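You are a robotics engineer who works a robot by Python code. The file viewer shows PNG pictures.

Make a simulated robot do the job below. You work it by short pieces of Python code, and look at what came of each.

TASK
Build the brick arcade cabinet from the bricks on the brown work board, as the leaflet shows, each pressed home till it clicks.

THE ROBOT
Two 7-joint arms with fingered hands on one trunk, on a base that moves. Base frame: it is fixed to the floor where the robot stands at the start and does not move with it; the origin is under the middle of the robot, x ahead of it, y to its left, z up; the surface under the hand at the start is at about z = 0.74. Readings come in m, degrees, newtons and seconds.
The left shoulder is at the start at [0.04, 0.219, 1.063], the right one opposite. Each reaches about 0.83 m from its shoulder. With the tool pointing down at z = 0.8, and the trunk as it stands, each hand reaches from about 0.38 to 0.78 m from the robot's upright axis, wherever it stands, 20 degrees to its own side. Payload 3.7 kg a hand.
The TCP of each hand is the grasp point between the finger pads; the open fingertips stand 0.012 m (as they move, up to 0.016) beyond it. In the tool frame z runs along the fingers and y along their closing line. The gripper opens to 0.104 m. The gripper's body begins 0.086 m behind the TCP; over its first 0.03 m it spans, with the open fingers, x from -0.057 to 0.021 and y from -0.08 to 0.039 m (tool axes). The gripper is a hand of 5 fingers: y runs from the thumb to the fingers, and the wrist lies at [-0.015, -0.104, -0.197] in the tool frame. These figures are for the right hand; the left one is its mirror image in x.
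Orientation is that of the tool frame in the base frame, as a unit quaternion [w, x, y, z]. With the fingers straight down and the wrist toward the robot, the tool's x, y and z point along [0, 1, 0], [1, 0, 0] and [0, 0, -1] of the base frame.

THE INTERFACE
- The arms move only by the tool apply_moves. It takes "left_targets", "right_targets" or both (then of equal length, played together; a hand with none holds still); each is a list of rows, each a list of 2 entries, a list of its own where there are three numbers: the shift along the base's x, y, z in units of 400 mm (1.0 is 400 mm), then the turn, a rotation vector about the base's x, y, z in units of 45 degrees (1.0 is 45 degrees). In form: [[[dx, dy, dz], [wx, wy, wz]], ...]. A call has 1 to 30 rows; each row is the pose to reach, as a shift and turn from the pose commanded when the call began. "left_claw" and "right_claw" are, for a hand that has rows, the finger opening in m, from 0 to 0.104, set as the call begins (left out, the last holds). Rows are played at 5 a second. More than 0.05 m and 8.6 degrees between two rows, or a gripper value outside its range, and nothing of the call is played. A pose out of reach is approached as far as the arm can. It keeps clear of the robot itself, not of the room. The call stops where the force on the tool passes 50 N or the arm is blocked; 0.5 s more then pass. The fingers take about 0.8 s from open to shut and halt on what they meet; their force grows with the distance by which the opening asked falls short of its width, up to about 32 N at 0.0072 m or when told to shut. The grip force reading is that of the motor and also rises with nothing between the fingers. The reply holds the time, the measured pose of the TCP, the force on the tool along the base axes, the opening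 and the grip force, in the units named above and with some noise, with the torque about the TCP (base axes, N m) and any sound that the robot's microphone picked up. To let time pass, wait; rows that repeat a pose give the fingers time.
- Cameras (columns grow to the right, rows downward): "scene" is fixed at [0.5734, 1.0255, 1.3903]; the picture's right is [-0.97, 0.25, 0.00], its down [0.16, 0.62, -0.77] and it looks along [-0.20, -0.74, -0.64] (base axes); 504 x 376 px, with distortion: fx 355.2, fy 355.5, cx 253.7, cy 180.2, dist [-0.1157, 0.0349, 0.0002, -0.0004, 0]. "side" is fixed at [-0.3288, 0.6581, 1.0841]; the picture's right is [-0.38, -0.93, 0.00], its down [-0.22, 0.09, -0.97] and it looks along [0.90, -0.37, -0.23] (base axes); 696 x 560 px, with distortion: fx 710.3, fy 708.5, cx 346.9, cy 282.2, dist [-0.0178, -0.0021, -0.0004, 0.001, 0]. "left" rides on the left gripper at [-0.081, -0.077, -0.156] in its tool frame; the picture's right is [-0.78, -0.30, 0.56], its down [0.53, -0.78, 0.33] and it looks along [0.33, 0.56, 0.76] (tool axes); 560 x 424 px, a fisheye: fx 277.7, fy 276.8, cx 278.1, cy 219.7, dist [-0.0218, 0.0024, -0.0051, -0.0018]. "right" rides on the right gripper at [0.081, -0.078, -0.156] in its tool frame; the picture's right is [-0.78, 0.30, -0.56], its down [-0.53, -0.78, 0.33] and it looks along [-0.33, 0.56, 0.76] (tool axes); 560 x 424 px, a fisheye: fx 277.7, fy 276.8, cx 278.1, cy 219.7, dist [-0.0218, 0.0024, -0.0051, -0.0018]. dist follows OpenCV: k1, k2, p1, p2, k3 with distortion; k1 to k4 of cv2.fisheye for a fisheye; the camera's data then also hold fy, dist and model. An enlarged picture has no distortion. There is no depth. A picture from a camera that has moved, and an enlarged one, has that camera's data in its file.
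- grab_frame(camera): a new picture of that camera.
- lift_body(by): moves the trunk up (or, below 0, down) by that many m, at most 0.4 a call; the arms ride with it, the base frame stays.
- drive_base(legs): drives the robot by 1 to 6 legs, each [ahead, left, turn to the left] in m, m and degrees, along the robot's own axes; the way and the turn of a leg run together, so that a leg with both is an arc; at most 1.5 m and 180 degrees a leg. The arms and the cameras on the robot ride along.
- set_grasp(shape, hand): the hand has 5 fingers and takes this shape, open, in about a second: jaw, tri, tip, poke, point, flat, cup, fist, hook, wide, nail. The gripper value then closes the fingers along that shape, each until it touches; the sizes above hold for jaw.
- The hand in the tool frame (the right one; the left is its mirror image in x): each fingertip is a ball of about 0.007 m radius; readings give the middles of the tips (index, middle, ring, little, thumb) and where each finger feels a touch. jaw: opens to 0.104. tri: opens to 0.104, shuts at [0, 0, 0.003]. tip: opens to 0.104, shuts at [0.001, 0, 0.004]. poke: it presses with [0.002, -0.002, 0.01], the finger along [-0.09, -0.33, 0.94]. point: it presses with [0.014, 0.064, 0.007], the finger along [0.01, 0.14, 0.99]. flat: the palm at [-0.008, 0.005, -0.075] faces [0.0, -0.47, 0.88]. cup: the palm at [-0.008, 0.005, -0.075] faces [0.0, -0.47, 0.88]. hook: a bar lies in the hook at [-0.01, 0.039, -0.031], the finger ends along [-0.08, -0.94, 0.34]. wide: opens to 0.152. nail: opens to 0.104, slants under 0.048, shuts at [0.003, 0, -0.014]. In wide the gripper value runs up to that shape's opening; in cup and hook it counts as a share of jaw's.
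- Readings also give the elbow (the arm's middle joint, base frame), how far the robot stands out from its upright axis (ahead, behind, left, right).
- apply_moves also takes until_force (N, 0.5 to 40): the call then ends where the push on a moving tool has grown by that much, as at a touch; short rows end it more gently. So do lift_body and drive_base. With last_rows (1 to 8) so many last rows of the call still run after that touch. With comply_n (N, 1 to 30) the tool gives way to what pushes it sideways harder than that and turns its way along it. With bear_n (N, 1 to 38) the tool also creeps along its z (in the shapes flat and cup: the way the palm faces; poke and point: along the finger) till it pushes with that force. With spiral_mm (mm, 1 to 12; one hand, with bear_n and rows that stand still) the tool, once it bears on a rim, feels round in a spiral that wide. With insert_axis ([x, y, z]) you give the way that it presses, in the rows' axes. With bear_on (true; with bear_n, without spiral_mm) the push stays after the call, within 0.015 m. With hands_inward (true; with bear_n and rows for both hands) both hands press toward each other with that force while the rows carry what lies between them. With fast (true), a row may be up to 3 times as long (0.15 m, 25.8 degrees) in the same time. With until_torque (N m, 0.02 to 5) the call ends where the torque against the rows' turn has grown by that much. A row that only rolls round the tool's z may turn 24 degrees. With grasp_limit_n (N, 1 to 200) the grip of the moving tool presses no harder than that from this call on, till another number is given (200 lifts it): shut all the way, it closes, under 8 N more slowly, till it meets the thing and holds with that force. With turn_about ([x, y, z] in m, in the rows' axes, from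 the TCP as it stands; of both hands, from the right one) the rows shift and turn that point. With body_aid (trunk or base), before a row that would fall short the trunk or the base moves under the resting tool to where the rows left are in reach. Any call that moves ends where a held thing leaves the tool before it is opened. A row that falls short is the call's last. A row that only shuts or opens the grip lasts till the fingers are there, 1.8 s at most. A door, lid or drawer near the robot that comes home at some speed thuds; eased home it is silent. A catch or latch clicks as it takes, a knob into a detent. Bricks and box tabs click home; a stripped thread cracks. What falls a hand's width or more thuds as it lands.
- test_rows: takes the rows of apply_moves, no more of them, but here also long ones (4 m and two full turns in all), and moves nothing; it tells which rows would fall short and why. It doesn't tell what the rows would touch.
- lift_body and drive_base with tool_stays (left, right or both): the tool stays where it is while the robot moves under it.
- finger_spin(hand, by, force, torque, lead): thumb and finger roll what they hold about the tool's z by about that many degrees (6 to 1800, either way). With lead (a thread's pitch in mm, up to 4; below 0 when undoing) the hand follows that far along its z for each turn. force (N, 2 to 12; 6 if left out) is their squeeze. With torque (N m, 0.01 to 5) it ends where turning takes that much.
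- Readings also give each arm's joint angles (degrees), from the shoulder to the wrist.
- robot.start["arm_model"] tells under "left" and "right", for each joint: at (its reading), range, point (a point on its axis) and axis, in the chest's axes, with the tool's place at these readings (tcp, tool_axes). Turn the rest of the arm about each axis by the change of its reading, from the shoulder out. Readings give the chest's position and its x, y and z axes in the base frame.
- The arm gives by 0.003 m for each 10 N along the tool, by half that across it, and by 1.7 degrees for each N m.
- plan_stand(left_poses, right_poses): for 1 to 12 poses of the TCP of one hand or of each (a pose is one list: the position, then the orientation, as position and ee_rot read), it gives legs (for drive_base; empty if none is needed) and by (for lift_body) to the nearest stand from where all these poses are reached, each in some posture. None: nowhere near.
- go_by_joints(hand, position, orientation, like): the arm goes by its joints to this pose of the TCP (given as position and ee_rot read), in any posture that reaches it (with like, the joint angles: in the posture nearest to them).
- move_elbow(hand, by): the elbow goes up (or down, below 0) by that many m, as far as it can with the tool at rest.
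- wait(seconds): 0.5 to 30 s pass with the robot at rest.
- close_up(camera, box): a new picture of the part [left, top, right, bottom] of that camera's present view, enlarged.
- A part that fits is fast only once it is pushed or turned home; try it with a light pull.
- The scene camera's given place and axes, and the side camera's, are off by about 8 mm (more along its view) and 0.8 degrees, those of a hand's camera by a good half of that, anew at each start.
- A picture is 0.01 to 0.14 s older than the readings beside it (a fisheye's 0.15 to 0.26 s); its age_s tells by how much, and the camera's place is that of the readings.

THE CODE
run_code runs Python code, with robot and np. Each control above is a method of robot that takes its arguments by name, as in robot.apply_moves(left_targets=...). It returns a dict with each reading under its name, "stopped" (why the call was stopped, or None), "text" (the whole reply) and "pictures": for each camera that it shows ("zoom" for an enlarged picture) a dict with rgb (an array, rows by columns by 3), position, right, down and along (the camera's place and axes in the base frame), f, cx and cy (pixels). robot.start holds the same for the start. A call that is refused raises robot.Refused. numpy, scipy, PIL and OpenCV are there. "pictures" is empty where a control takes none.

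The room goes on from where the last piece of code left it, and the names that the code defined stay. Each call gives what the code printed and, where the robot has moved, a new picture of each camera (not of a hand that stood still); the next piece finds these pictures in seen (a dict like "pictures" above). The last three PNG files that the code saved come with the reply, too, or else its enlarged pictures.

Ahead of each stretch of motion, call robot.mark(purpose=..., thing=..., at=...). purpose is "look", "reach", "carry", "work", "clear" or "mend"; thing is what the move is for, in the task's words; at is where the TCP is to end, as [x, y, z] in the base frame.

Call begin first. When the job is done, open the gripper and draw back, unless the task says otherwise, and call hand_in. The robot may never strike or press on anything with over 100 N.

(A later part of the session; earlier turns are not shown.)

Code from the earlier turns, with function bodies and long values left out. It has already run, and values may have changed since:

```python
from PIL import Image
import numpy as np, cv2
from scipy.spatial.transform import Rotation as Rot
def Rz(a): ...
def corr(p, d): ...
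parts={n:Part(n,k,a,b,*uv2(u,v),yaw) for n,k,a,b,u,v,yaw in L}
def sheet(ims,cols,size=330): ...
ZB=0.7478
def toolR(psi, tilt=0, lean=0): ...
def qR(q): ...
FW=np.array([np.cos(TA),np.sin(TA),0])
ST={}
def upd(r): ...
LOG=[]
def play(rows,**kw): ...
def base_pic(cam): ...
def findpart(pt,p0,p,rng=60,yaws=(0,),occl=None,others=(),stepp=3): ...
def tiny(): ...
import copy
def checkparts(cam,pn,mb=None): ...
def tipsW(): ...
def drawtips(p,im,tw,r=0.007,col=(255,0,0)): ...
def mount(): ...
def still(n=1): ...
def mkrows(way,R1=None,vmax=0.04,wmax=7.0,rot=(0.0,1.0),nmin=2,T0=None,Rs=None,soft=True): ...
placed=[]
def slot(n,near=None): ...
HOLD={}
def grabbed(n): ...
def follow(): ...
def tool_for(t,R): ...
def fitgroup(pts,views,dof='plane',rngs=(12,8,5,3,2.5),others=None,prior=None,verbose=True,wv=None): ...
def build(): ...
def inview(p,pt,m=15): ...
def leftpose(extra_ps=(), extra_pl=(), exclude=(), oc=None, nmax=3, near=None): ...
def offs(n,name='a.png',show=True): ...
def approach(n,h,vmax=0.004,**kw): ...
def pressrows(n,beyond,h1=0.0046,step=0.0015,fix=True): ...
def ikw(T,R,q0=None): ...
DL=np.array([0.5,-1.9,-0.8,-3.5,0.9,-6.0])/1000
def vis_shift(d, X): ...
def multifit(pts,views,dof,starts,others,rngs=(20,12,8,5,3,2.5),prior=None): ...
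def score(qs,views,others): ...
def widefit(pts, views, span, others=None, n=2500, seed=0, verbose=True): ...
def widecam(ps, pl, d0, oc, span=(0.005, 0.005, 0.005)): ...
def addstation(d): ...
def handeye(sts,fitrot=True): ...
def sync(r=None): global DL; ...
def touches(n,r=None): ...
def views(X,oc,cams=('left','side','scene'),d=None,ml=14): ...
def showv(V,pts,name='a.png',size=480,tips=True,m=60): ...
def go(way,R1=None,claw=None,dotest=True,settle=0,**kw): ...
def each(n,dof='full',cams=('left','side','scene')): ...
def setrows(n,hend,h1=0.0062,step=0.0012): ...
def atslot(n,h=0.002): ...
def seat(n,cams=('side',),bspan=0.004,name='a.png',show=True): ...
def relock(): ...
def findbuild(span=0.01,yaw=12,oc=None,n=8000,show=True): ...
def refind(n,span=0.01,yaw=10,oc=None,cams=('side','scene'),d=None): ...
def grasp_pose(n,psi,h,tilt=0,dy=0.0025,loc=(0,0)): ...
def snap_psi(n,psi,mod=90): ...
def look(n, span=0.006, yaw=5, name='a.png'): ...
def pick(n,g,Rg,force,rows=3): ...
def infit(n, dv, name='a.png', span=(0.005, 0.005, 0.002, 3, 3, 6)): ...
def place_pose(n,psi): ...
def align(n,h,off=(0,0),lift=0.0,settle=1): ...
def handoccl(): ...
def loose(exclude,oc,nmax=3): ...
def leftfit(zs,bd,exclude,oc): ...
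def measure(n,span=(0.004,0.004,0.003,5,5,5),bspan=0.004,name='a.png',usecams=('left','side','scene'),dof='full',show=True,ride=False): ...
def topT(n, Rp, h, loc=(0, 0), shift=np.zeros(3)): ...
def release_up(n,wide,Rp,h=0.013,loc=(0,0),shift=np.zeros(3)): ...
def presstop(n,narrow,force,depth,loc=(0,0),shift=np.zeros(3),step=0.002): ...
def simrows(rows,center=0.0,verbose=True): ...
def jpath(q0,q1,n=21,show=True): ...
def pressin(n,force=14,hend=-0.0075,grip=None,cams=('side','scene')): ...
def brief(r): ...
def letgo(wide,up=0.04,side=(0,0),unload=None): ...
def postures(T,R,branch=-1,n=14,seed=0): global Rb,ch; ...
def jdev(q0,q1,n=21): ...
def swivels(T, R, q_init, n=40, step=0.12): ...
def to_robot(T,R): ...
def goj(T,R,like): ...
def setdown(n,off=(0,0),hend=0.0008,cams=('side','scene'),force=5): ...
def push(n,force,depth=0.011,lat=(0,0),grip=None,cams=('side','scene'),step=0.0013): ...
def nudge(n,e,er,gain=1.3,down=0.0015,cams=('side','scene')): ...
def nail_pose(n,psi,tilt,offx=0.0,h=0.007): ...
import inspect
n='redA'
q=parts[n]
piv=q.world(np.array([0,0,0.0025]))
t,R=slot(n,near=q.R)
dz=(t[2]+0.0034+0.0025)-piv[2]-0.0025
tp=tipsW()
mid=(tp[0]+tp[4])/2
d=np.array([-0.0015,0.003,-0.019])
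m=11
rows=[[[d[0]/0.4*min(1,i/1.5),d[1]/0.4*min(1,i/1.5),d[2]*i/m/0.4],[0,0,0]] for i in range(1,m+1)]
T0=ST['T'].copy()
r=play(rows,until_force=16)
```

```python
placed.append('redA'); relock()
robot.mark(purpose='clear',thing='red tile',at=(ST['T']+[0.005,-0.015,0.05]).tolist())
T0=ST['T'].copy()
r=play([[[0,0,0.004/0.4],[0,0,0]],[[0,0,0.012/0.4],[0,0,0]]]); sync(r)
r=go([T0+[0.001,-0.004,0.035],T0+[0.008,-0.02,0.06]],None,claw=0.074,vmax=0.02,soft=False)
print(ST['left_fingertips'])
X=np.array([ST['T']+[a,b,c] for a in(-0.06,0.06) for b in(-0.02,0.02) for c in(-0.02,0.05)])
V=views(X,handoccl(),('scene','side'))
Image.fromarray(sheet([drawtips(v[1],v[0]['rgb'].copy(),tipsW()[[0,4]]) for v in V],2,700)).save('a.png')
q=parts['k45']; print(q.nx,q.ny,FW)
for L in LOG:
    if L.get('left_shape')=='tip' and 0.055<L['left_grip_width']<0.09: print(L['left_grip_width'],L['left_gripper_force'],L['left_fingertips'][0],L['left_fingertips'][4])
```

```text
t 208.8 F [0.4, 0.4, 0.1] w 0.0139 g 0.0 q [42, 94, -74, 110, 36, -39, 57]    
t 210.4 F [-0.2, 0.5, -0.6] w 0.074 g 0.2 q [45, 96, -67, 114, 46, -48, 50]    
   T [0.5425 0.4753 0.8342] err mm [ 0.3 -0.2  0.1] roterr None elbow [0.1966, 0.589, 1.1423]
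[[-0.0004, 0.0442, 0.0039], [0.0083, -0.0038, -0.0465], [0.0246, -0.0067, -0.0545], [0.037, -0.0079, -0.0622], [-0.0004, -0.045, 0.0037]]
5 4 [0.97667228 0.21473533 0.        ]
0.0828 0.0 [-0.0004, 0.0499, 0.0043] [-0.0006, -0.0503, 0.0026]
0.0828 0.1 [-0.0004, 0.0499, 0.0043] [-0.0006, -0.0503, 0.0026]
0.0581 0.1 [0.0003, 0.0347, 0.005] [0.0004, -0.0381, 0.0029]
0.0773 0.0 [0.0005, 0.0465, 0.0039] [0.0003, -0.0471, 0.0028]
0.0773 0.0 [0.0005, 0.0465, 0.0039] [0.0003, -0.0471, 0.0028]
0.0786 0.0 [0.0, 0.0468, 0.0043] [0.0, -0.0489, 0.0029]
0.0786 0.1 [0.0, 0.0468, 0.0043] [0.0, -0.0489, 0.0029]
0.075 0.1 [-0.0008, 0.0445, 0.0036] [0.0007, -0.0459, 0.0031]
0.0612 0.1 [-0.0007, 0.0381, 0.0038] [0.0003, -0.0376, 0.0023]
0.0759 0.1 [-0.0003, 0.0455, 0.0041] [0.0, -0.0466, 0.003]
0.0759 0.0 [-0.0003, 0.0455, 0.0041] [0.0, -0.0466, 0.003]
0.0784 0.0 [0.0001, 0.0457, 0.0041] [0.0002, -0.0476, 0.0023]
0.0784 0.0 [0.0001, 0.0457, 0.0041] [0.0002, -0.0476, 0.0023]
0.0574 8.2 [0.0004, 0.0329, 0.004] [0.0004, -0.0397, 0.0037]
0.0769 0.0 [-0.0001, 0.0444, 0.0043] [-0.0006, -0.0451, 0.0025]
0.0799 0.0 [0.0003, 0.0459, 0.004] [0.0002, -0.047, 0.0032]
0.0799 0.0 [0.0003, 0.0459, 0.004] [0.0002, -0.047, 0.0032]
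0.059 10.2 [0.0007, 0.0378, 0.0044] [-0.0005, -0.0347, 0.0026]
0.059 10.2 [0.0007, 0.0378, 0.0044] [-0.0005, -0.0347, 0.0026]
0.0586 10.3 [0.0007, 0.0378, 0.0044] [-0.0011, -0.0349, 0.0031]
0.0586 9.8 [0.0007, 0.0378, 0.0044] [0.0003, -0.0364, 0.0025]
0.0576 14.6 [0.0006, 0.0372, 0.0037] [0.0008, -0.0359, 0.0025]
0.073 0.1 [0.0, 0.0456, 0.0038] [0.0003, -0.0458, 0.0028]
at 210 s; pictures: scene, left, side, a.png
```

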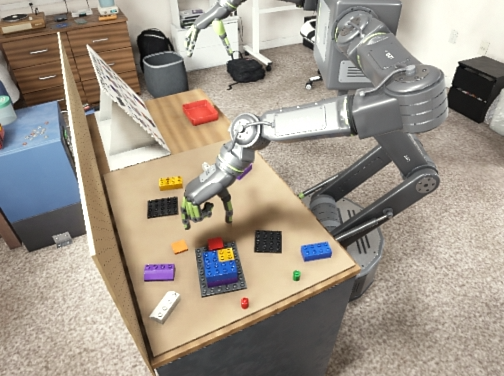

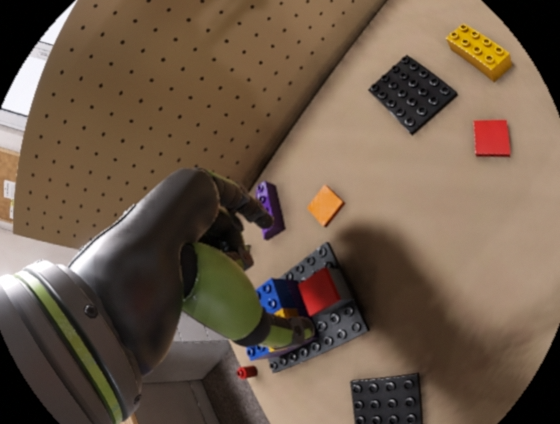

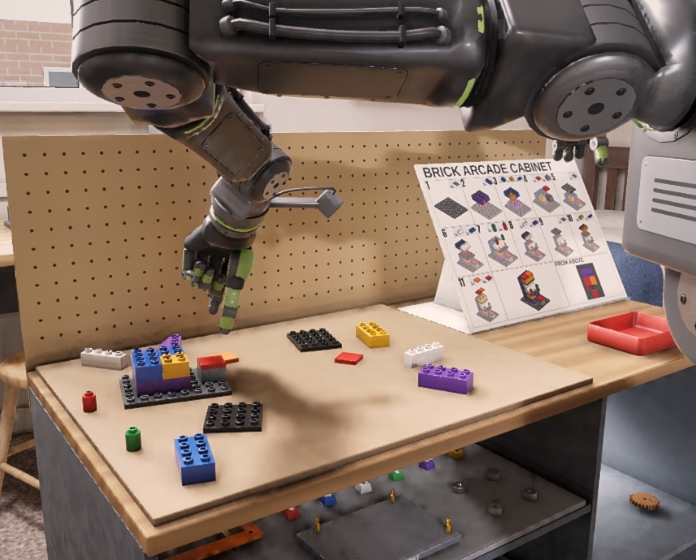

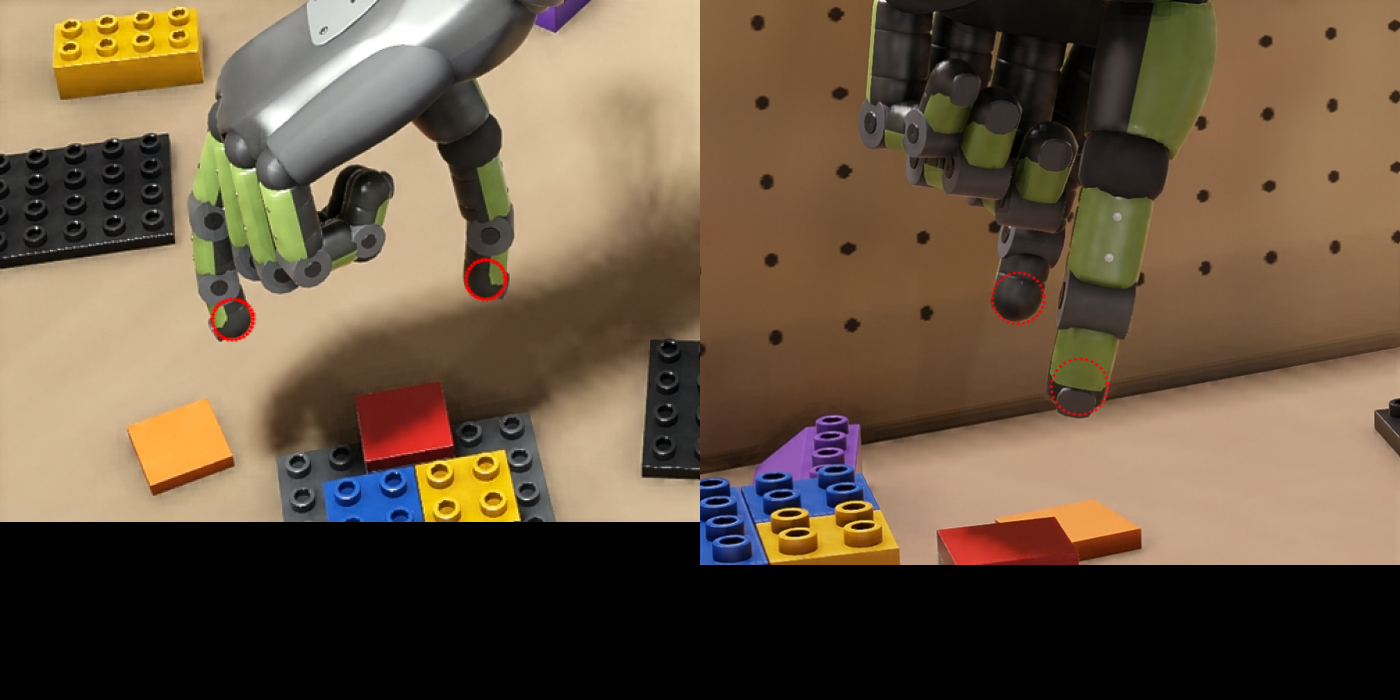

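```python
n='k45'; refind(n); q=parts[n]
for psi0 in (-93,-3):
    psi=snap_psi(n,psi0); g,Rg=grasp_pose(n,psi,0.0085,tilt=0,dy=0.0005)
    hov=g+[0,0,0.026]
    way=[ST['T']+0.5*(hov-ST['T'])+[0,0,0.02],hov]
    rows=mkrows(way,Rg,rot=(0,0.85))
    print(psi,g,len(rows),robot.test_rows(left_targets=rows)['text'][:80]); o=simrows(rows)
    print([x[0].round().tolist() for x in o[::3]])
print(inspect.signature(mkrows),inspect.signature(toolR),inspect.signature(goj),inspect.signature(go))
```

```text
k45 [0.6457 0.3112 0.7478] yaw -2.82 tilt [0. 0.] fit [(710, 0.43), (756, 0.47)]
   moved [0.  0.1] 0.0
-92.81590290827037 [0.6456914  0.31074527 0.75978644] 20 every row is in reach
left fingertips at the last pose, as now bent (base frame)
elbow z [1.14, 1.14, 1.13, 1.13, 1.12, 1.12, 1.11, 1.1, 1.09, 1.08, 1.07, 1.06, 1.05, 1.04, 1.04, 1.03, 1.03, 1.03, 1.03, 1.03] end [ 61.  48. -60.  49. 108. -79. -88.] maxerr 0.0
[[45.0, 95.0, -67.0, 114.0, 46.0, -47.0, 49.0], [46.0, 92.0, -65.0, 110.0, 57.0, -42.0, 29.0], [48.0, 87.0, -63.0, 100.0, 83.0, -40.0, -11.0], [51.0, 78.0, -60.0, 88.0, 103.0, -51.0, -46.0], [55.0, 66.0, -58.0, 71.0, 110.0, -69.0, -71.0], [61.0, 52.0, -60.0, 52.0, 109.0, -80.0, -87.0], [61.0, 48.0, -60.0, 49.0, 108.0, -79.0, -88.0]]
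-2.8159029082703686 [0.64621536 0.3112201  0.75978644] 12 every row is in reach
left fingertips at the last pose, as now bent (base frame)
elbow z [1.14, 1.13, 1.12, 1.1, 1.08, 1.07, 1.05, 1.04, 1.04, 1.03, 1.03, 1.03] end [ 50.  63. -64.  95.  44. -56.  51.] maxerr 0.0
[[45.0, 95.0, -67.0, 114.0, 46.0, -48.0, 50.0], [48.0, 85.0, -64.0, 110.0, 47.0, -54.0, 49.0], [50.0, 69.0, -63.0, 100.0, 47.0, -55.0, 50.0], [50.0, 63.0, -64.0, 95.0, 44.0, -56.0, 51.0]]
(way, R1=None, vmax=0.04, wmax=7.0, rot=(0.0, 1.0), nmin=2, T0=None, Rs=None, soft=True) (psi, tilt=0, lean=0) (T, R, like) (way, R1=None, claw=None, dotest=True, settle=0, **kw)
at 210 s; pictures: scene, side, 833_zoom.png, 834_zoom.png
```

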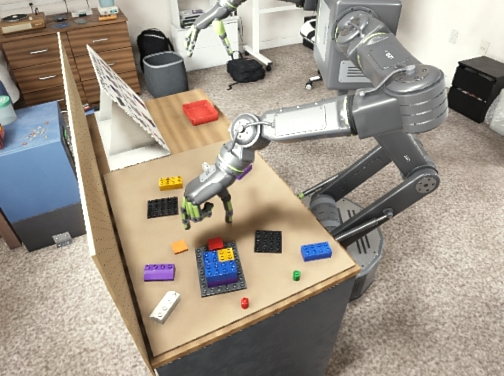

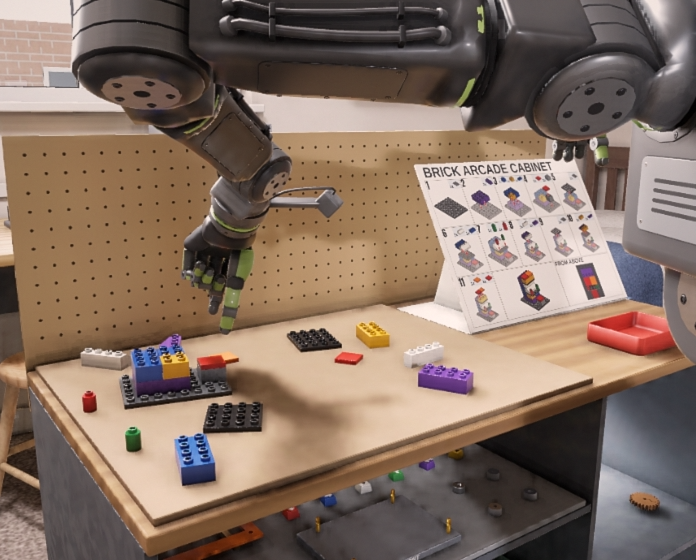

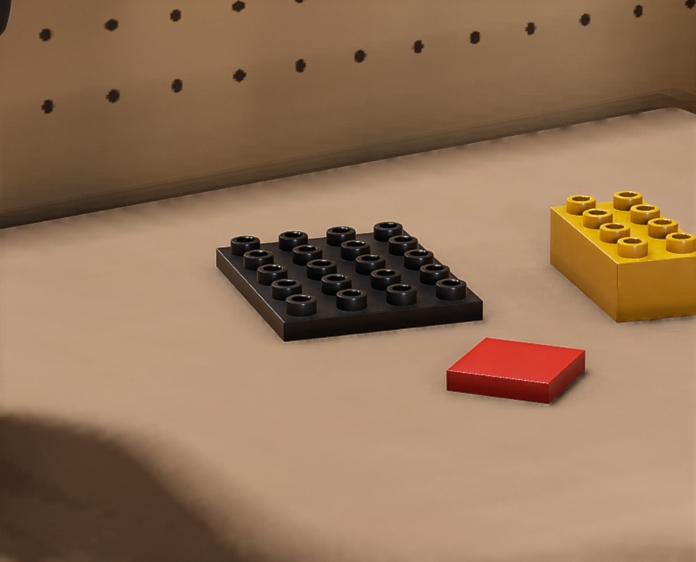

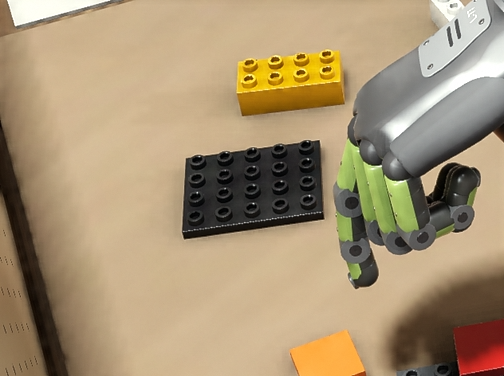

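```python
am=robot.start['arm_model']['left']; print([j['range'] for j in am['joints']] if isinstance(am,dict) and 'joints' in am else am)
def simpath(segs,verbose=True):
    # segs: list of (way,R,kw); simulates the joints through all of them from the present posture
    T0=ST['T'].copy(); R0=ST['R'].copy(); allr=[]; Tc,Rc=T0,R0
    for way,R,kw in segs:
        rows=mkrows(way,R,T0=Tc,Rs=Rc,**kw)
        for a,w in rows:
            T=Tc+np.array(a)*0.4; Rr=Rot.from_rotvec(np.radians(np.array(w)*45)).as_matrix()@Rc
            allr.append([((T-T0)/0.4).tolist(),(np.degrees(Rot.from_matrix(Rr@R0.T).as_rotvec())/45).tolist()])
        Tc,Rc=np.array(way[-1]),R
        o=simrows(allr,verbose=False)
        if verbose: print(len(rows),'rows; end q',o[-1][0].round(),'elbow',o[-1][2].round(2),'err',round(max(x[1] for x in o),4),'j6 max',round(max(x[0][5] for x in o[-len(rows):])))
    return allr,o
ts,Rs_=slot(n,near=Rz(np.radians(-91)))
for psi0,pp in((-93,-1),(-3,-91)):
    psi=snap_psi(n,psi0); g,Rg=grasp_pose(n,psi,0.0085,tilt=0,dy=0.0005); hov=g+[0,0,0.026]
    Tp=ts+[0,0,0.012]; Rp=toolR(pp)
    simpath([([ST['T']+0.5*(hov-ST['T'])+[0,0,0.02],hov],Rg,dict(rot=(0,0.85))),([g],Rg,{}),([g+[0,0,0.03],0.5*(g+Tp)+[0,0,0.05],Tp+[0,0,0.012]],Rp,{}),([Tp],Rp,{})])
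tiny()
```

```text
{'at': [16.38, 96.86, 17.89, 101.37, 95.71, -85.93, 13.34], 'range': [[-66.0, 170.0], [-23.0, 147.0], [-147.0, 147.0], [2.0, 144.0], [-164.0, 164.0], [-115.0, 115.0], [-172.0, 172.0]], 'point': [[0.039, 0.1483, 0.0009], [0.039, 0.2168, 0.0011], [0.0358, 0.3113, 0.0122], [0.0448, 0.5309, 0.0494], [0.124, 0.5284, 0.1033], [0.2866, 0.4821, 0.2084], [0.3198, 0.4822, 0.1645]], 'axis': [[0.0, -1.0, -0.0022], [0.9591, -0.0006, 0.283], [0.0338, -0.9926, -0.1167], [0.562, 0.1155, -0.819], [-0.8169, 0.2329, -0.5277], [-0.1851, -0.9723, -0.1426], [-0.6029, -0.0022, 0.7978]], 'slides': [False, False, False, False, False, False, False], 'tcp': [0.3913, 0.4677, 0.0112], 'tool_axes': [[0.001, 1.0, 0.0036], [1.0, -0.001, 0.0014], [0.0014, 0.0036, -1.0]]}
20 rows; end q [ 61.  48. -60.  49. 108. -79. -88.] elbow [0.37 0.45 1.03] err 0.0 j6 max -40
6 rows; end q [ 59.  46. -60.  45. 109. -78. -91.] elbow [0.37 0.44 1.02] err 0.0 j6 max -78
20 rows; end q [ 38. 102. -70.  99.  79. -23.  23.] elbow [0.18 0.59 1.17] err 0.0 j6 max -23
5 rows; end q [ 38. 101. -71.  98.  77. -21.  25.] elbow [0.18 0.59 1.16] err 0.0 j6 max -21
12 rows; end q [ 50.  63. -64.  95.  44. -56.  51.] elbow [0.31 0.52 1.03] err 0.0 j6 max -48
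6 rows; end q [ 48.  62. -64.  93.  41. -53.  52.] elbow [0.31 0.51 1.02] err 0.0 j6 max -53
19 rows; end q [  51.   76.  -59.   48.  123.  -90. -110.] elbow [0.27 0.56 1.07] err 0.0 j6 max -43
5 rows; end q [  50.   75.  -59.   47.  124.  -90. -111.] elbow [0.28 0.55 1.07] err 0.0 j6 max -90
at 210 s; pictures: z.png
```

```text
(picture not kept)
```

```python
psi=snap_psi(n,-3); g,Rg=grasp_pose(n,psi,0.0085,tilt=0,dy=0.0005); hov=g+[0,0,0.022]
robot.mark(purpose='reach',thing='black 4x5 plate',at=g.tolist())
r=upd(robot.set_grasp(shape='tip',hand='left')); brief(r); sync()
r=go([ST['T']+0.5*(hov-ST['T'])+[0,0,0.015],hov],Rg,claw=0.092,rot=(0,0.85),settle=2)
print(ST['left_fingertips'])
dv,dyaw=look(n)
```

```text
t 211.3 F [-0.1, 0.8, -1.1] w 0.0921 g 0.2 q [45, 96, -67, 114, 46, -48, 50]    
t 214.3 F [0.4, -0.2, 0.1] w 0.0906 g 0.0 q [51, 63, -65, 95, 44, -55, 52]    
   T [0.6465 0.3121 0.7822] err mm [0.3 0.9 0.4] roterr [0.15 0.11 0.05] elbow [0.3145, 0.5142, 1.0346]
[[0.0001, 0.0533, 0.0042], [0.0083, -0.0038, -0.0465], [0.0246, -0.0067, -0.0545], [0.037, -0.0079, -0.0622], [-0.0005, -0.0542, 0.0027]]
fixed cams: moved [ 0.2 -0.1] 0.0 med 0.42
hand cam: part seen at [-1.6  0.4  2.9] 0.1 med 0.77
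at 214 s; pictures: scene, left, side, a.png
```

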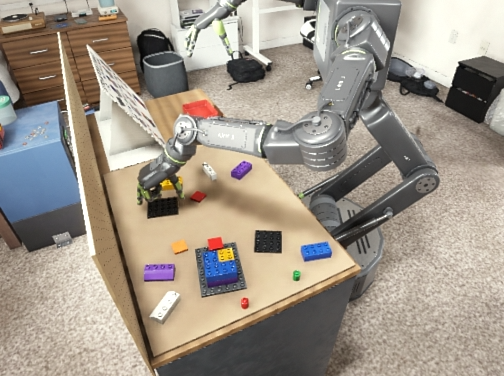

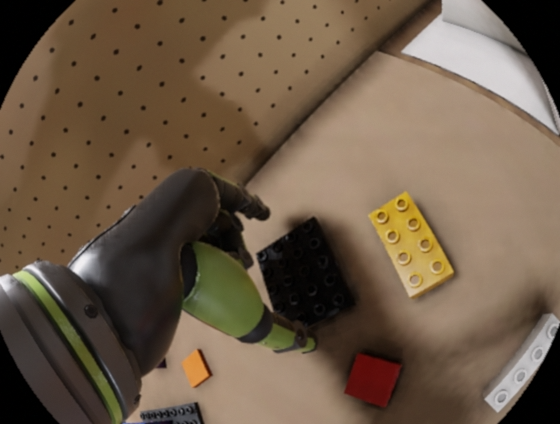

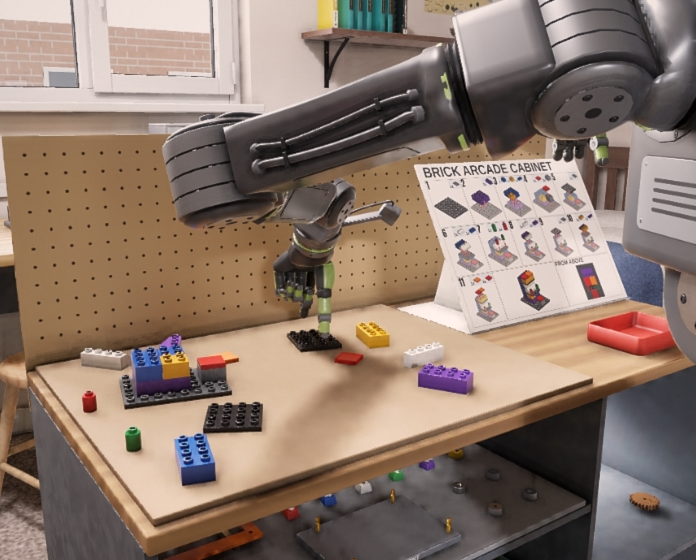

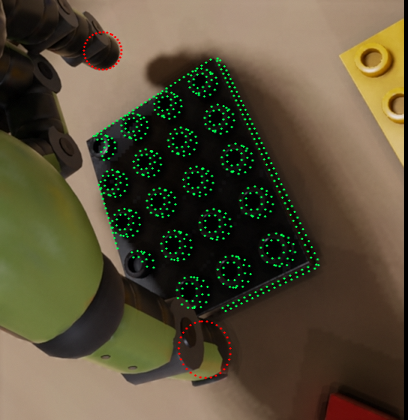

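```python
Rg2=Rg@Rot.from_euler('x',-1.4,degrees=True).as_matrix()
g2=g+dv*[1,1,0.5]
r=go([g2+[0,0,0.010],g2+[0,0,0.004]],Rg2,vmax=0.008,soft=False)
rows=[[[0,0,-0.001*i/0.4],[0,0,0]] for i in range(1,9)]
r=play(rows,until_force=2.5); sync(r); print(((ST['T']-g2)*1000).round(1)); touches(n)
r=play(still(6),left_claw=0.0,grasp_limit_n=6,bear_n=3); sync(r); print(((ST['T']-g2)*1000).round(1)); touches(n); print(ST['left_fingertips'])
showv(views(parts[n].corners(),handoccl(),('left','side','scene')),[],'a.png',size=500,m=110) if False else None
X=np.array([ST['T']+[a,b,c] for a in(-0.06,0.06) for b in(-0.03,0.03) for c in(-0.012,0.02)])
V=views(X,handoccl(),('left','scene','side'))
Image.fromarray(sheet([v[0]['rgb'] for v in V],3,600)).save('a.png')
```

```text
t 215.4 F [0.1, -0.8, -0.9] w 0.0906 g 0.0 q [48, 63, -65, 94, 40, -52, 54]    
   T [0.6439 0.3116 0.7648] err mm [-0.8 -0.  -0.4] roterr [ 0.26 -0.06 -0.17] elbow [0.312, 0.5141, 1.0277]
t 218.0 F [0.8, -0.2, 1.5] w 0.0915 g 0.0 q [48, 62, -65, 94, 39, -52, 54] stopped in row 8 (left hand): the force on the tool changed by as much as was asked; the c   touch
[ 0.6 -1.  -3.6]
tips in part frame mm [[52.9, -0.7, 6.7], [-54.6, -0.8, 6.0]] touch [[-54.1, -0.1, -0.8]]
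t 220.2 F [-0.9, -1.4, 2.8] w 0.0762 g 5.3 q [48, 62, -65, 94, 39, -52, 54]    touch
[-1.6  0.1 -3.3]
tips in part frame mm [[39.2, 0.5, 7.1], [-50.2, 0.6, 6.2]] touch [[36.0, 0.7, 4.0], [-45.0, 0.8, 3.2]]
[[0.0003, 0.0418, 0.0039], [0.0088, -0.0048, -0.0551], [0.025, -0.0054, -0.0632], [0.0359, -0.0072, -0.0685], [0.0, -0.0476, 0.0029]]
at 220 s; pictures: scene, left, side, a.png
```

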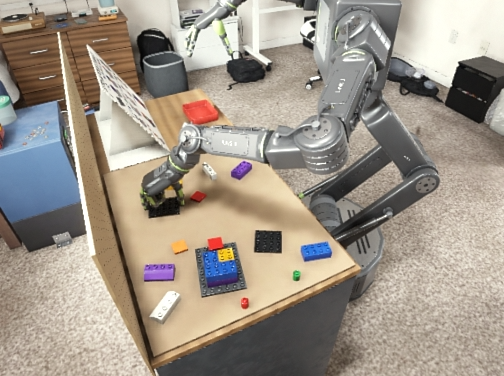

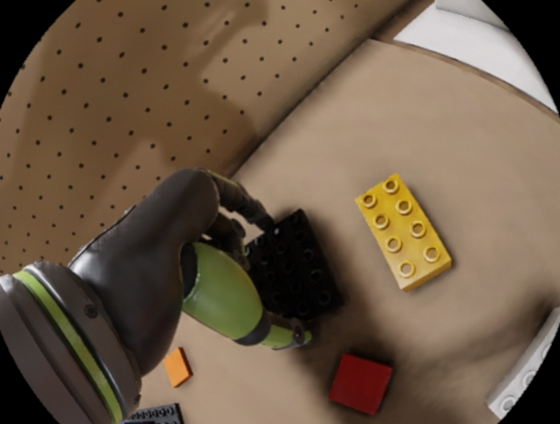

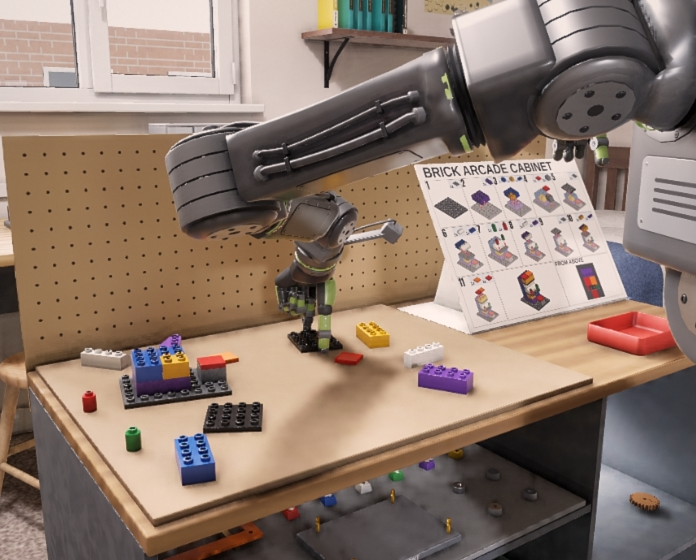

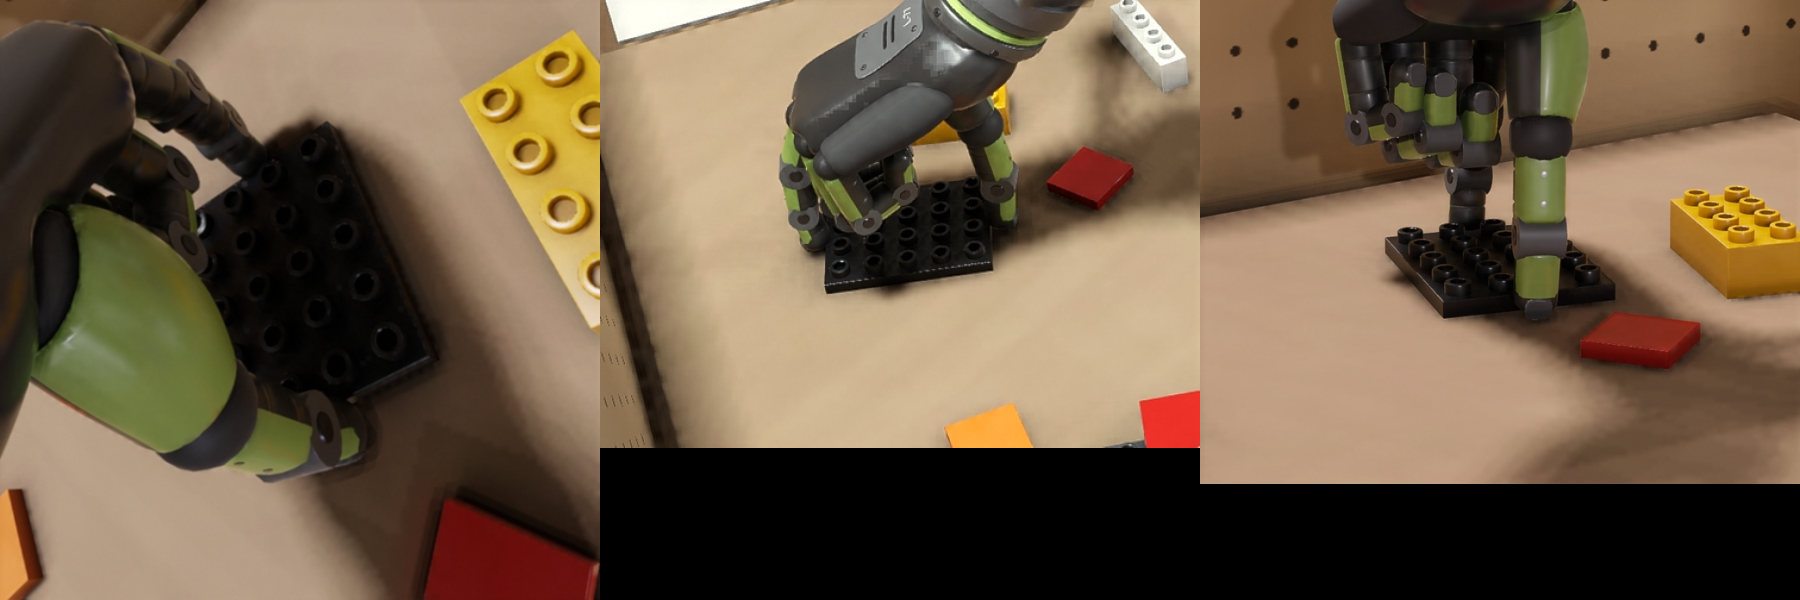

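```python
parts[n].t=parts[n].t+[-0.0028,0,0]
infit(n,dv*[1,1,0.5],'b.png')
ts,Rs_=slot(n,near=Rz(np.radians(-91)))
robot.mark(purpose='carry',thing='black 4x5 plate',at=(ts+[0,0,0.011]).tolist())
r=play([[[0,0,z/0.4],[0,0,0]] for z in(0.003,0.008,0.015,0.022,0.026,0.026)]); sync(r); follow(); touches(n); print(HOLD['t'])
infit(n,np.zeros(3),'a.png'); print(HOLD['t'])
```

```text
k45 [0.6389 0.3117 0.7503] yaw -2.54 tilt [ 1.4 -0.9] fit [(482, 0.67)]
tips in part frame mm [[45.9, 0.3, 5.8], [-43.4, 0.8, 2.6]] touch [[42.8, 0.4, 2.5], [-38.2, 0.9, -0.3]]
t 221.5 F [0.5, 0.2, -0.2] w 0.0458 g 0.2 q [48, 63, -64, 95, 40, -53, 54] stopped in row 5 (left hand): the held thing left the tool; the commanded pose is now the    
tips in part frame mm [[30.7, -0.1, 6.0], [-28.8, 0.4, 3.2]] touch []
[-0.00034416 -0.00435715  0.00751845]
k45 [0.6349 0.3085 0.7618] yaw -1.93 tilt [ 5.3 -3. ] fit [(364, 0.81)]
tips in part frame mm [[33.2, 2.2, 11.1], [-26.0, 3.1, 4.0]] touch []
[-0.00260398 -0.00766315  0.01018807]
at 222 s; pictures: scene, left, side, b.png, a.png
```

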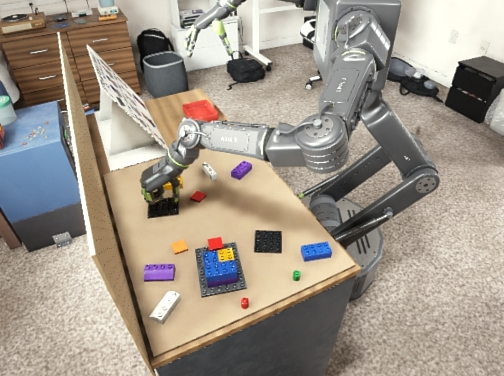

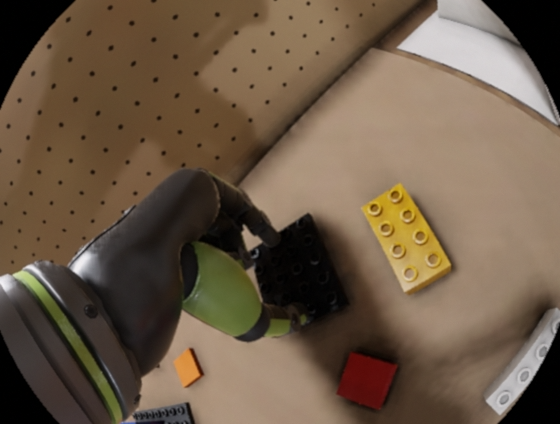

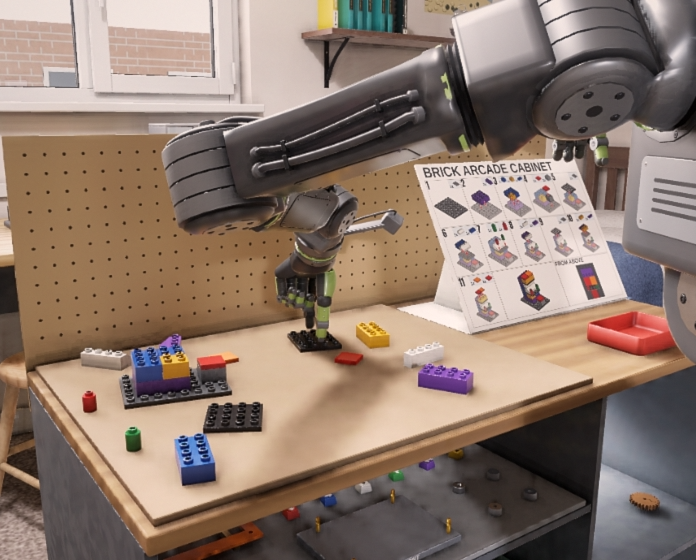

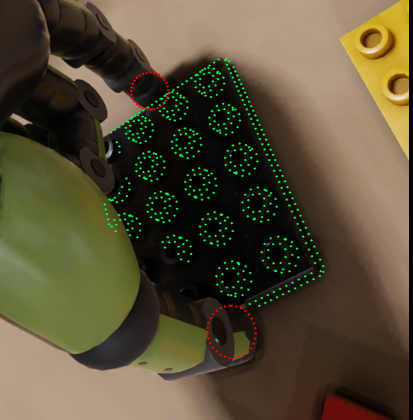

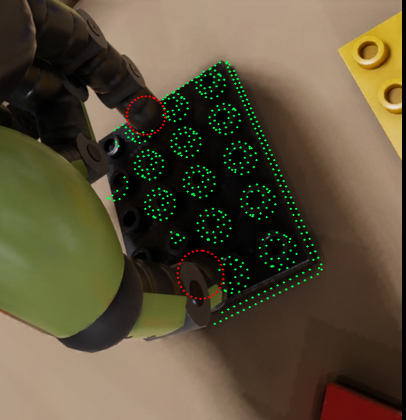

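```python
parts[n].t=np.array([0.6415,0.3112,ZB]); parts[n].R=Rz(np.radians(-2.8)); refind(n)
for L in LOG:
    if 'left_touch' in L:
        tp=np.array(L['left_fingertips']); tc=L['left_touch']
        out=[]
        for t_ in tc:
            if t_ is None: continue
            j=np.argmin(np.linalg.norm(tp-t_,axis=1)); out.append((int(j),((np.array(t_)-tp[j])*1000).round(1).tolist()))
        print(L['clock'],L.get('left_shape'),L['left_grip_width'],L['left_gripper_force'],np.round(L['left_force'],0),out)
tp=tipsW(); b=corr(ST['pic'],DL); ims=[]
for j in(0,4):
    X=np.array([tp[j]+[a,c,d] for a in(-0.014,0.014) for c in(-0.01,0.01) for d in(-0.012,0.025)])
    for z,zz,_ in views(X,None,('left','scene','side'),ml=4): ims.append(drawtips(zz,z['rgb'].copy(),tp[[j]]))
ims=[cv2.convertScaleAbs((255*(i/255.)**0.6)) for i in ims]
Image.fromarray(sheet(ims,3,600)).save('a.png')
```

```text
k45 [0.6444 0.3113 0.7478] yaw -3.60 tilt [0. 0.] fit [(538, 0.51), (532, 0.47)]
   moved [2.9 0.1] -0.8
19.1 tri 0.0153 20.1 [ 0.  0. -1.] [(0, [-0.3, -1.9, 0.2]), (1, [-0.4, -2.1, 1.1]), (4, [-0.9, 1.6, -0.3])]
20.3 tri 0.0153 19.4 [ 0. -1.  0.] [(0, [-0.5, -1.4, -0.3]), (1, [-2.1, -1.1, 2.8]), (4, [-0.2, 2.9, -0.8])]
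25.6 tri 0.0124 11.3 [2. 0. 6.] [(0, [1.3, -0.6, -0.8]), (1, [-0.4, -0.7, -0.5]), (4, [-0.1, 2.0, 0.9])]
52.7 tip 0.0499 13.9 [-0.  0. -1.] [(0, [-0.4, -1.4, -0.3]), (4, [0.6, 2.0, -1.1])]
61.2 tip 0.0005 0.1 [2. 2. 8.] [(0, [-2.0, 1.7, 5.2]), (4, [1.7, -1.9, 6.4])]
69.5 tip 0.0501 17.6 [ 1. -1. 14.] [(0, [0.3, 0.0, 1.0]), (4, [-0.6, 0.5, 2.4])]
73.4 tip 0.0138 0.0 [ 1. -0.  3.] [(0, [-3.4, 0.5, 7.8])]
81.2 tip 0.0506 9.0 [0. 0. 2.] [(0, [0.3, -0.3, 0.4]), (4, [-0.4, 2.4, -0.2])]
81.7 tip 0.0506 8.9 [-0.  0. -0.] [(0, [0.3, -1.4, -0.2]), (4, [-0.7, 2.4, 0.7])]
83.4 tip 0.0516 8.9 [-1.  1.  2.] [(0, [-0.7, -0.7, 0.1]), (4, [-0.9, 2.3, 1.1])]
90.1 tip 0.0164 0.0 [1. 0. 4.] [(0, [-2.2, 2.2, 7.3]), (4, [4.6, -3.2, 5.7])]
92.0 tip 0.0178 0.1 [0. 1. 4.] [(0, [-0.4, 2.8, 6.8]), (4, [-4.0, -2.8, 5.6])]
103.4 tip 0.0187 4.1 [ 0. -1.  3.] [(0, [0.5, -4.1, -0.5]), (4, [0.1, 4.5, -0.1])]
103.9 tip 0.0147 10.1 [-1.  1.  1.] [(0, [0.4, -0.9, 1.3]), (4, [-0.2, 1.2, 0.0])]
107.4 tip 0.0161 10.5 [-1. -0.  1.] [(0, [0.3, -0.7, -1.1]), (4, [0.3, 2.7, -0.6])]
110.3 tip 0.0149 10.3 [-0.  1.  3.] [(0, [0.2, -1.5, -0.1]), (4, [-0.5, 2.3, 1.0])]
112.2 tip 0.0152 14.3 [-1.  0. 13.] [(0, [-0.2, -1.5, -0.3]), (4, [0.7, 2.2, 0.0])]
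112.7 tip 0.0152 14.5 [-1.  0.  8.] [(0, [-0.2, -1.3, 0.9]), (4, [0.9, 0.9, -0.2])]
125.4 tip 0.0273 12.4 [-0. -0. -0.] [(0, [0.4, -4.1, 0.7]), (4, [0.2, 5.1, -0.4])]
125.4 tip 0.0273 12.4 [-0. -0. -0.] [(0, [0.4, -4.1, 0.7]), (4, [0.2, 5.1, -0.4])]
129.3 tip 0.0271 11.7 [-0. -0.  1.] [(0, [0.8, -4.7, -0.6]), (4, [0.4, 5.1, 0.7])]
132.6 tip 0.0256 13.9 [-3. -0. 12.] [(0, [0.3, -3.8, 0.2]), (4, [-0.4, 4.6, -0.4])]
133.8 tip 0.0256 14.1 [-2.  2. 16.] [(0, [0.4, -4.0, -0.2]), (4, [-0.8, 3.1, 0.5])]
134.5 tip 0.0254 14.2 [-0.  0.  6.] [(0, [-0.1, -4.5, -0.3]), (4, [-0.2, 4.3, -0.1])]
148.6 tip 0.059 10.2 [-0.  0.  0.] [(0, [-0.3, -3.2, -0.2]), (4, [1.4, 4.0, 0.6])]
148.6 tip 0.059 10.2 [-0.  0.  0.] [(0, [-0.3, -3.2, -0.2]), (4, [1.4, 4.0, 0.6])]
153.1 tip 0.0586 10.3 [ 1. -1. -0.] [(0, [0.7, -4.1, -1.2]), (4, [0.2, 4.0, -0.3])]
155.5 tip 0.0586 9.8 [ 0. -0.  3.] [(0, [-0.3, -4.7, -0.5]), (4, [0.1, 6.3, 0.7])]
158.3 tip 0.0576 14.6 [-0.  0.  4.] [(0, [-0.9, -4.5, 0.5]), (4, [-1.8, 4.3, 0.0])]
160.8 tip 0.0546 18.0 [-3.  1. 22.] [(0, [-0.2, -4.1, -0.1]), (4, [0.3, 5.2, 0.9])]
161.5 tip 0.0549 17.8 [1. 0. 6.] [(0, [0.0, -2.7, -0.4]), (4, [0.1, 4.7, -0.4])]
169.5 tip 0.0281 12.1 [ 0. -0. -0.] [(0, [0.8, -3.3, -0.7]), (4, [0.1, 5.3, -0.7])]
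169.5 tip 0.0281 12.1 [ 0. -0. -0.] [(0, [0.8, -3.3, -0.7]), (4, [0.1, 5.3, -0.7])]
172.2 tip 0.0279 12.1 [ 1. -1. -0.] [(0, [1.0, -3.7, -1.0]), (4, [0.0, 5.2, -0.1])]
174.5 tip 0.0279 12.5 [-0.  0.  2.] [(0, [0.4, -3.0, -0.5]), (4, [-0.3, 4.5, 0.0])]
175.4 tip 0.0278 12.3 [0. 1. 3.] [(0, [1.2, -3.4, -0.4]), (4, [-0.1, 4.6, 0.2])]
186.5 tip 0.0059 0.1 [-0. -0.  4.] [(0, [1.4, -2.8, 5.8]), (4, [1.0, -0.1, 9.3])]
195.5 nail 0.0417 0.2 [ 0. -1.  2.] [(0, [-3.9, -4.1, 7.6])]
197.6 nail 0.0274 4.7 [-2.  0.  3.] [(0, [1.9, -5.3, 3.6]), (4, [2.0, 5.2, 6.0])]
200.7 nail 0.0274 2.9 [0. 1. 0.] [(0, [3.1, -4.3, 6.2]), (4, [3.9, 5.8, 6.9])]
202.8 nail 0.0263 3.9 [-2. -1.  3.] [(0, [3.3, -4.0, 5.0]), (4, [1.7, 6.0, 6.9])]
208.0 nail 0.0114 0.0 [-0.  0.  5.] [(0, [-4.3, -4.1, 5.9]), (4, [-4.8, 4.6, 6.3])]
218.0 tip 0.0915 0.0 [ 1. -0.  2.] [(4, [0.6, 0.4, 6.8])]
220.2 tip 0.0762 5.3 [-1. -1.  3.] [(0, [0.1, -3.3, 3.1]), (4, [0.2, 5.1, 3.1])]
at 223 s; pictures: a.png
```

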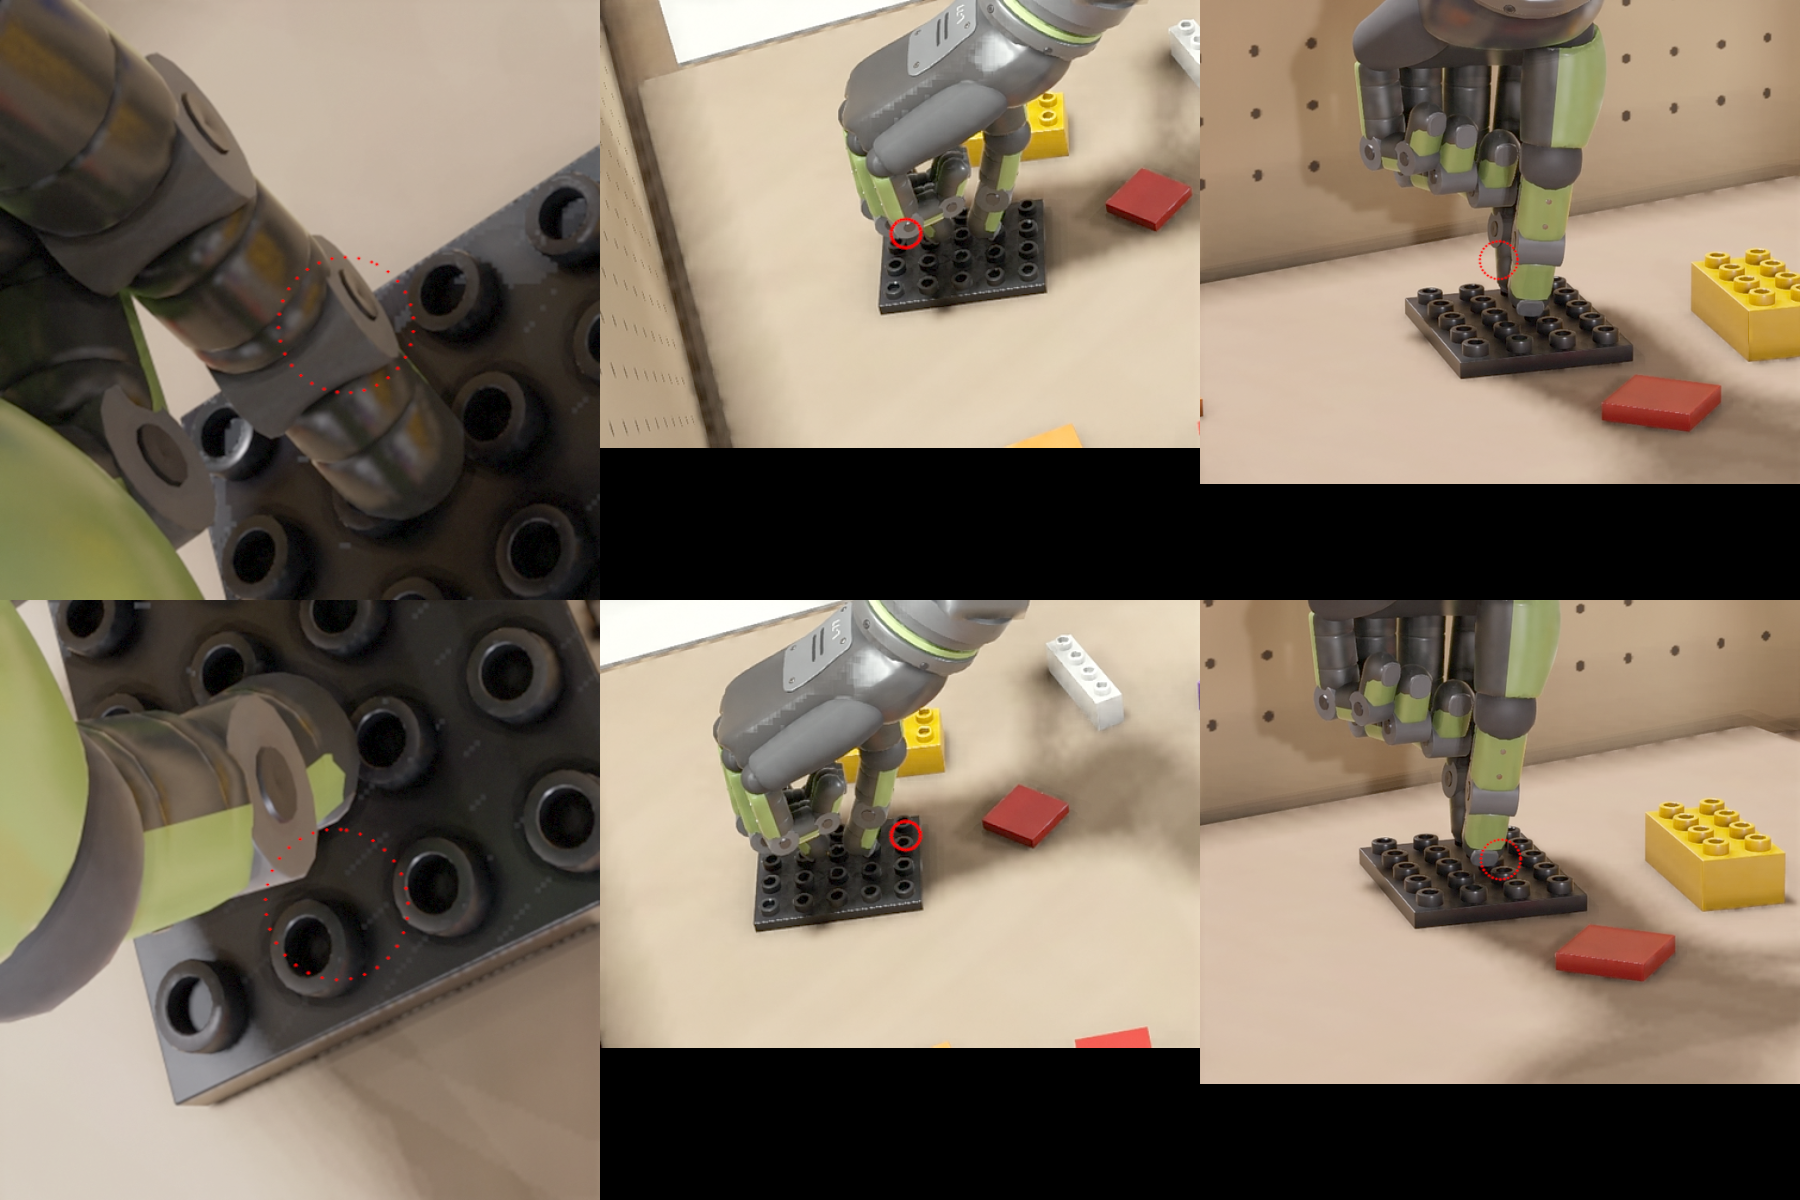

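```python
def lookz(n,z=-0.0008,name=None):
    # the part as the hand camera sees it, with its height taken as known
    oc=handoccl(); q=parts[n]; oth=[p for p in parts.values() if p is not q]
    VL=views(q.corners(),oc,('left',),ml=22); q3=copy.deepcopy(q); q3.t=q3.t+[0,0,z]
    for v in VL: v[0]['rgb']=v[1]['rgb']=(255*(v[0]['rgb']/255.)**0.6).astype(np.uint8)
    widefit([q3],VL,[0.004,0.004,0,0,0,3],others=oth,n=4000,verbose=False)
    m=fitgroup([q3],VL,'plane',rngs=(4,3,2.5),others=oth,verbose=False)
    print('hand cam: part seen at',np.round((q3.t-q.t)*1000,1),round(q3.yaw-q.yaw,1),'med %.2f'%m)
    if name:
        parts[n]=q3; showv(VL,[q3],name,size=700,m=40); parts[n]=q
    return q3.t-q.t,q3.yaw-q.yaw
q=parts[n]
Rg=toolR(q.yaw)@Rot.from_euler('x',-1.4,degrees=True).as_matrix()
dv=np.array([0,0.0015,-0.0008])
g=q.world(np.array([0,0,0.0106+0.0058]))-Rg@np.array([0,-0.0005,0.0036])+dv
print(g,ST['T'])
robot.mark(purpose='mend',thing='black 4x5 plate, new grip on its studs',at=g.tolist())
r=go([g+[0,0,0.009]],Rg,claw=0.028,settle=2,vmax=0.005)
print(ST['left_fingertips']); touches(n)
dv,dyaw=lookz(n,name='a.png')
tp=tipsW(); ims=[]
X=np.array([ST['T']+[a,c,d] for a in(-0.03,0.03) for c in(-0.02,0.02) for d in(-0.025,0.01)])
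for z,zz,_ in views(X,None,('scene','side'),ml=4):
    im=(255*(z['rgb']/255.)**0.6).astype(np.uint8); ims.append(drawtips(zz,im,tp[[0,4]]-dv))
Image.fromarray(sheet(ims,2,800)).save('b.png')
```

```text
[0.64477452 0.31281519 0.76701114] [0.642458   0.31067518 0.77221886]
t 224.0 F [0.3, -1.0, 0.0] w 0.0297 g 0.0 q [49, 63, -64, 95, 42, -53, 52]    
   T [0.6444 0.3124 0.7776] err mm [-0.4 -0.4  1.5] roterr [0.31 0.08 0.07] elbow [0.3104, 0.5156, 1.0341]
[[0.0, 0.0202, 0.0035], [0.0089, -0.0035, -0.0471], [0.0252, -0.0067, -0.055], [0.035, -0.0093, -0.0615], [-0.0002, -0.0216, 0.003]]
tips in part frame mm [[20.3, 1.1, 26.7], [-21.5, 0.9, 26.3]] touch []
hand cam: part seen at [-1.8 -1.4 -0.8] -0.2 med 0.92
at 224 s; pictures: scene, left, side, a.png, b.png
```

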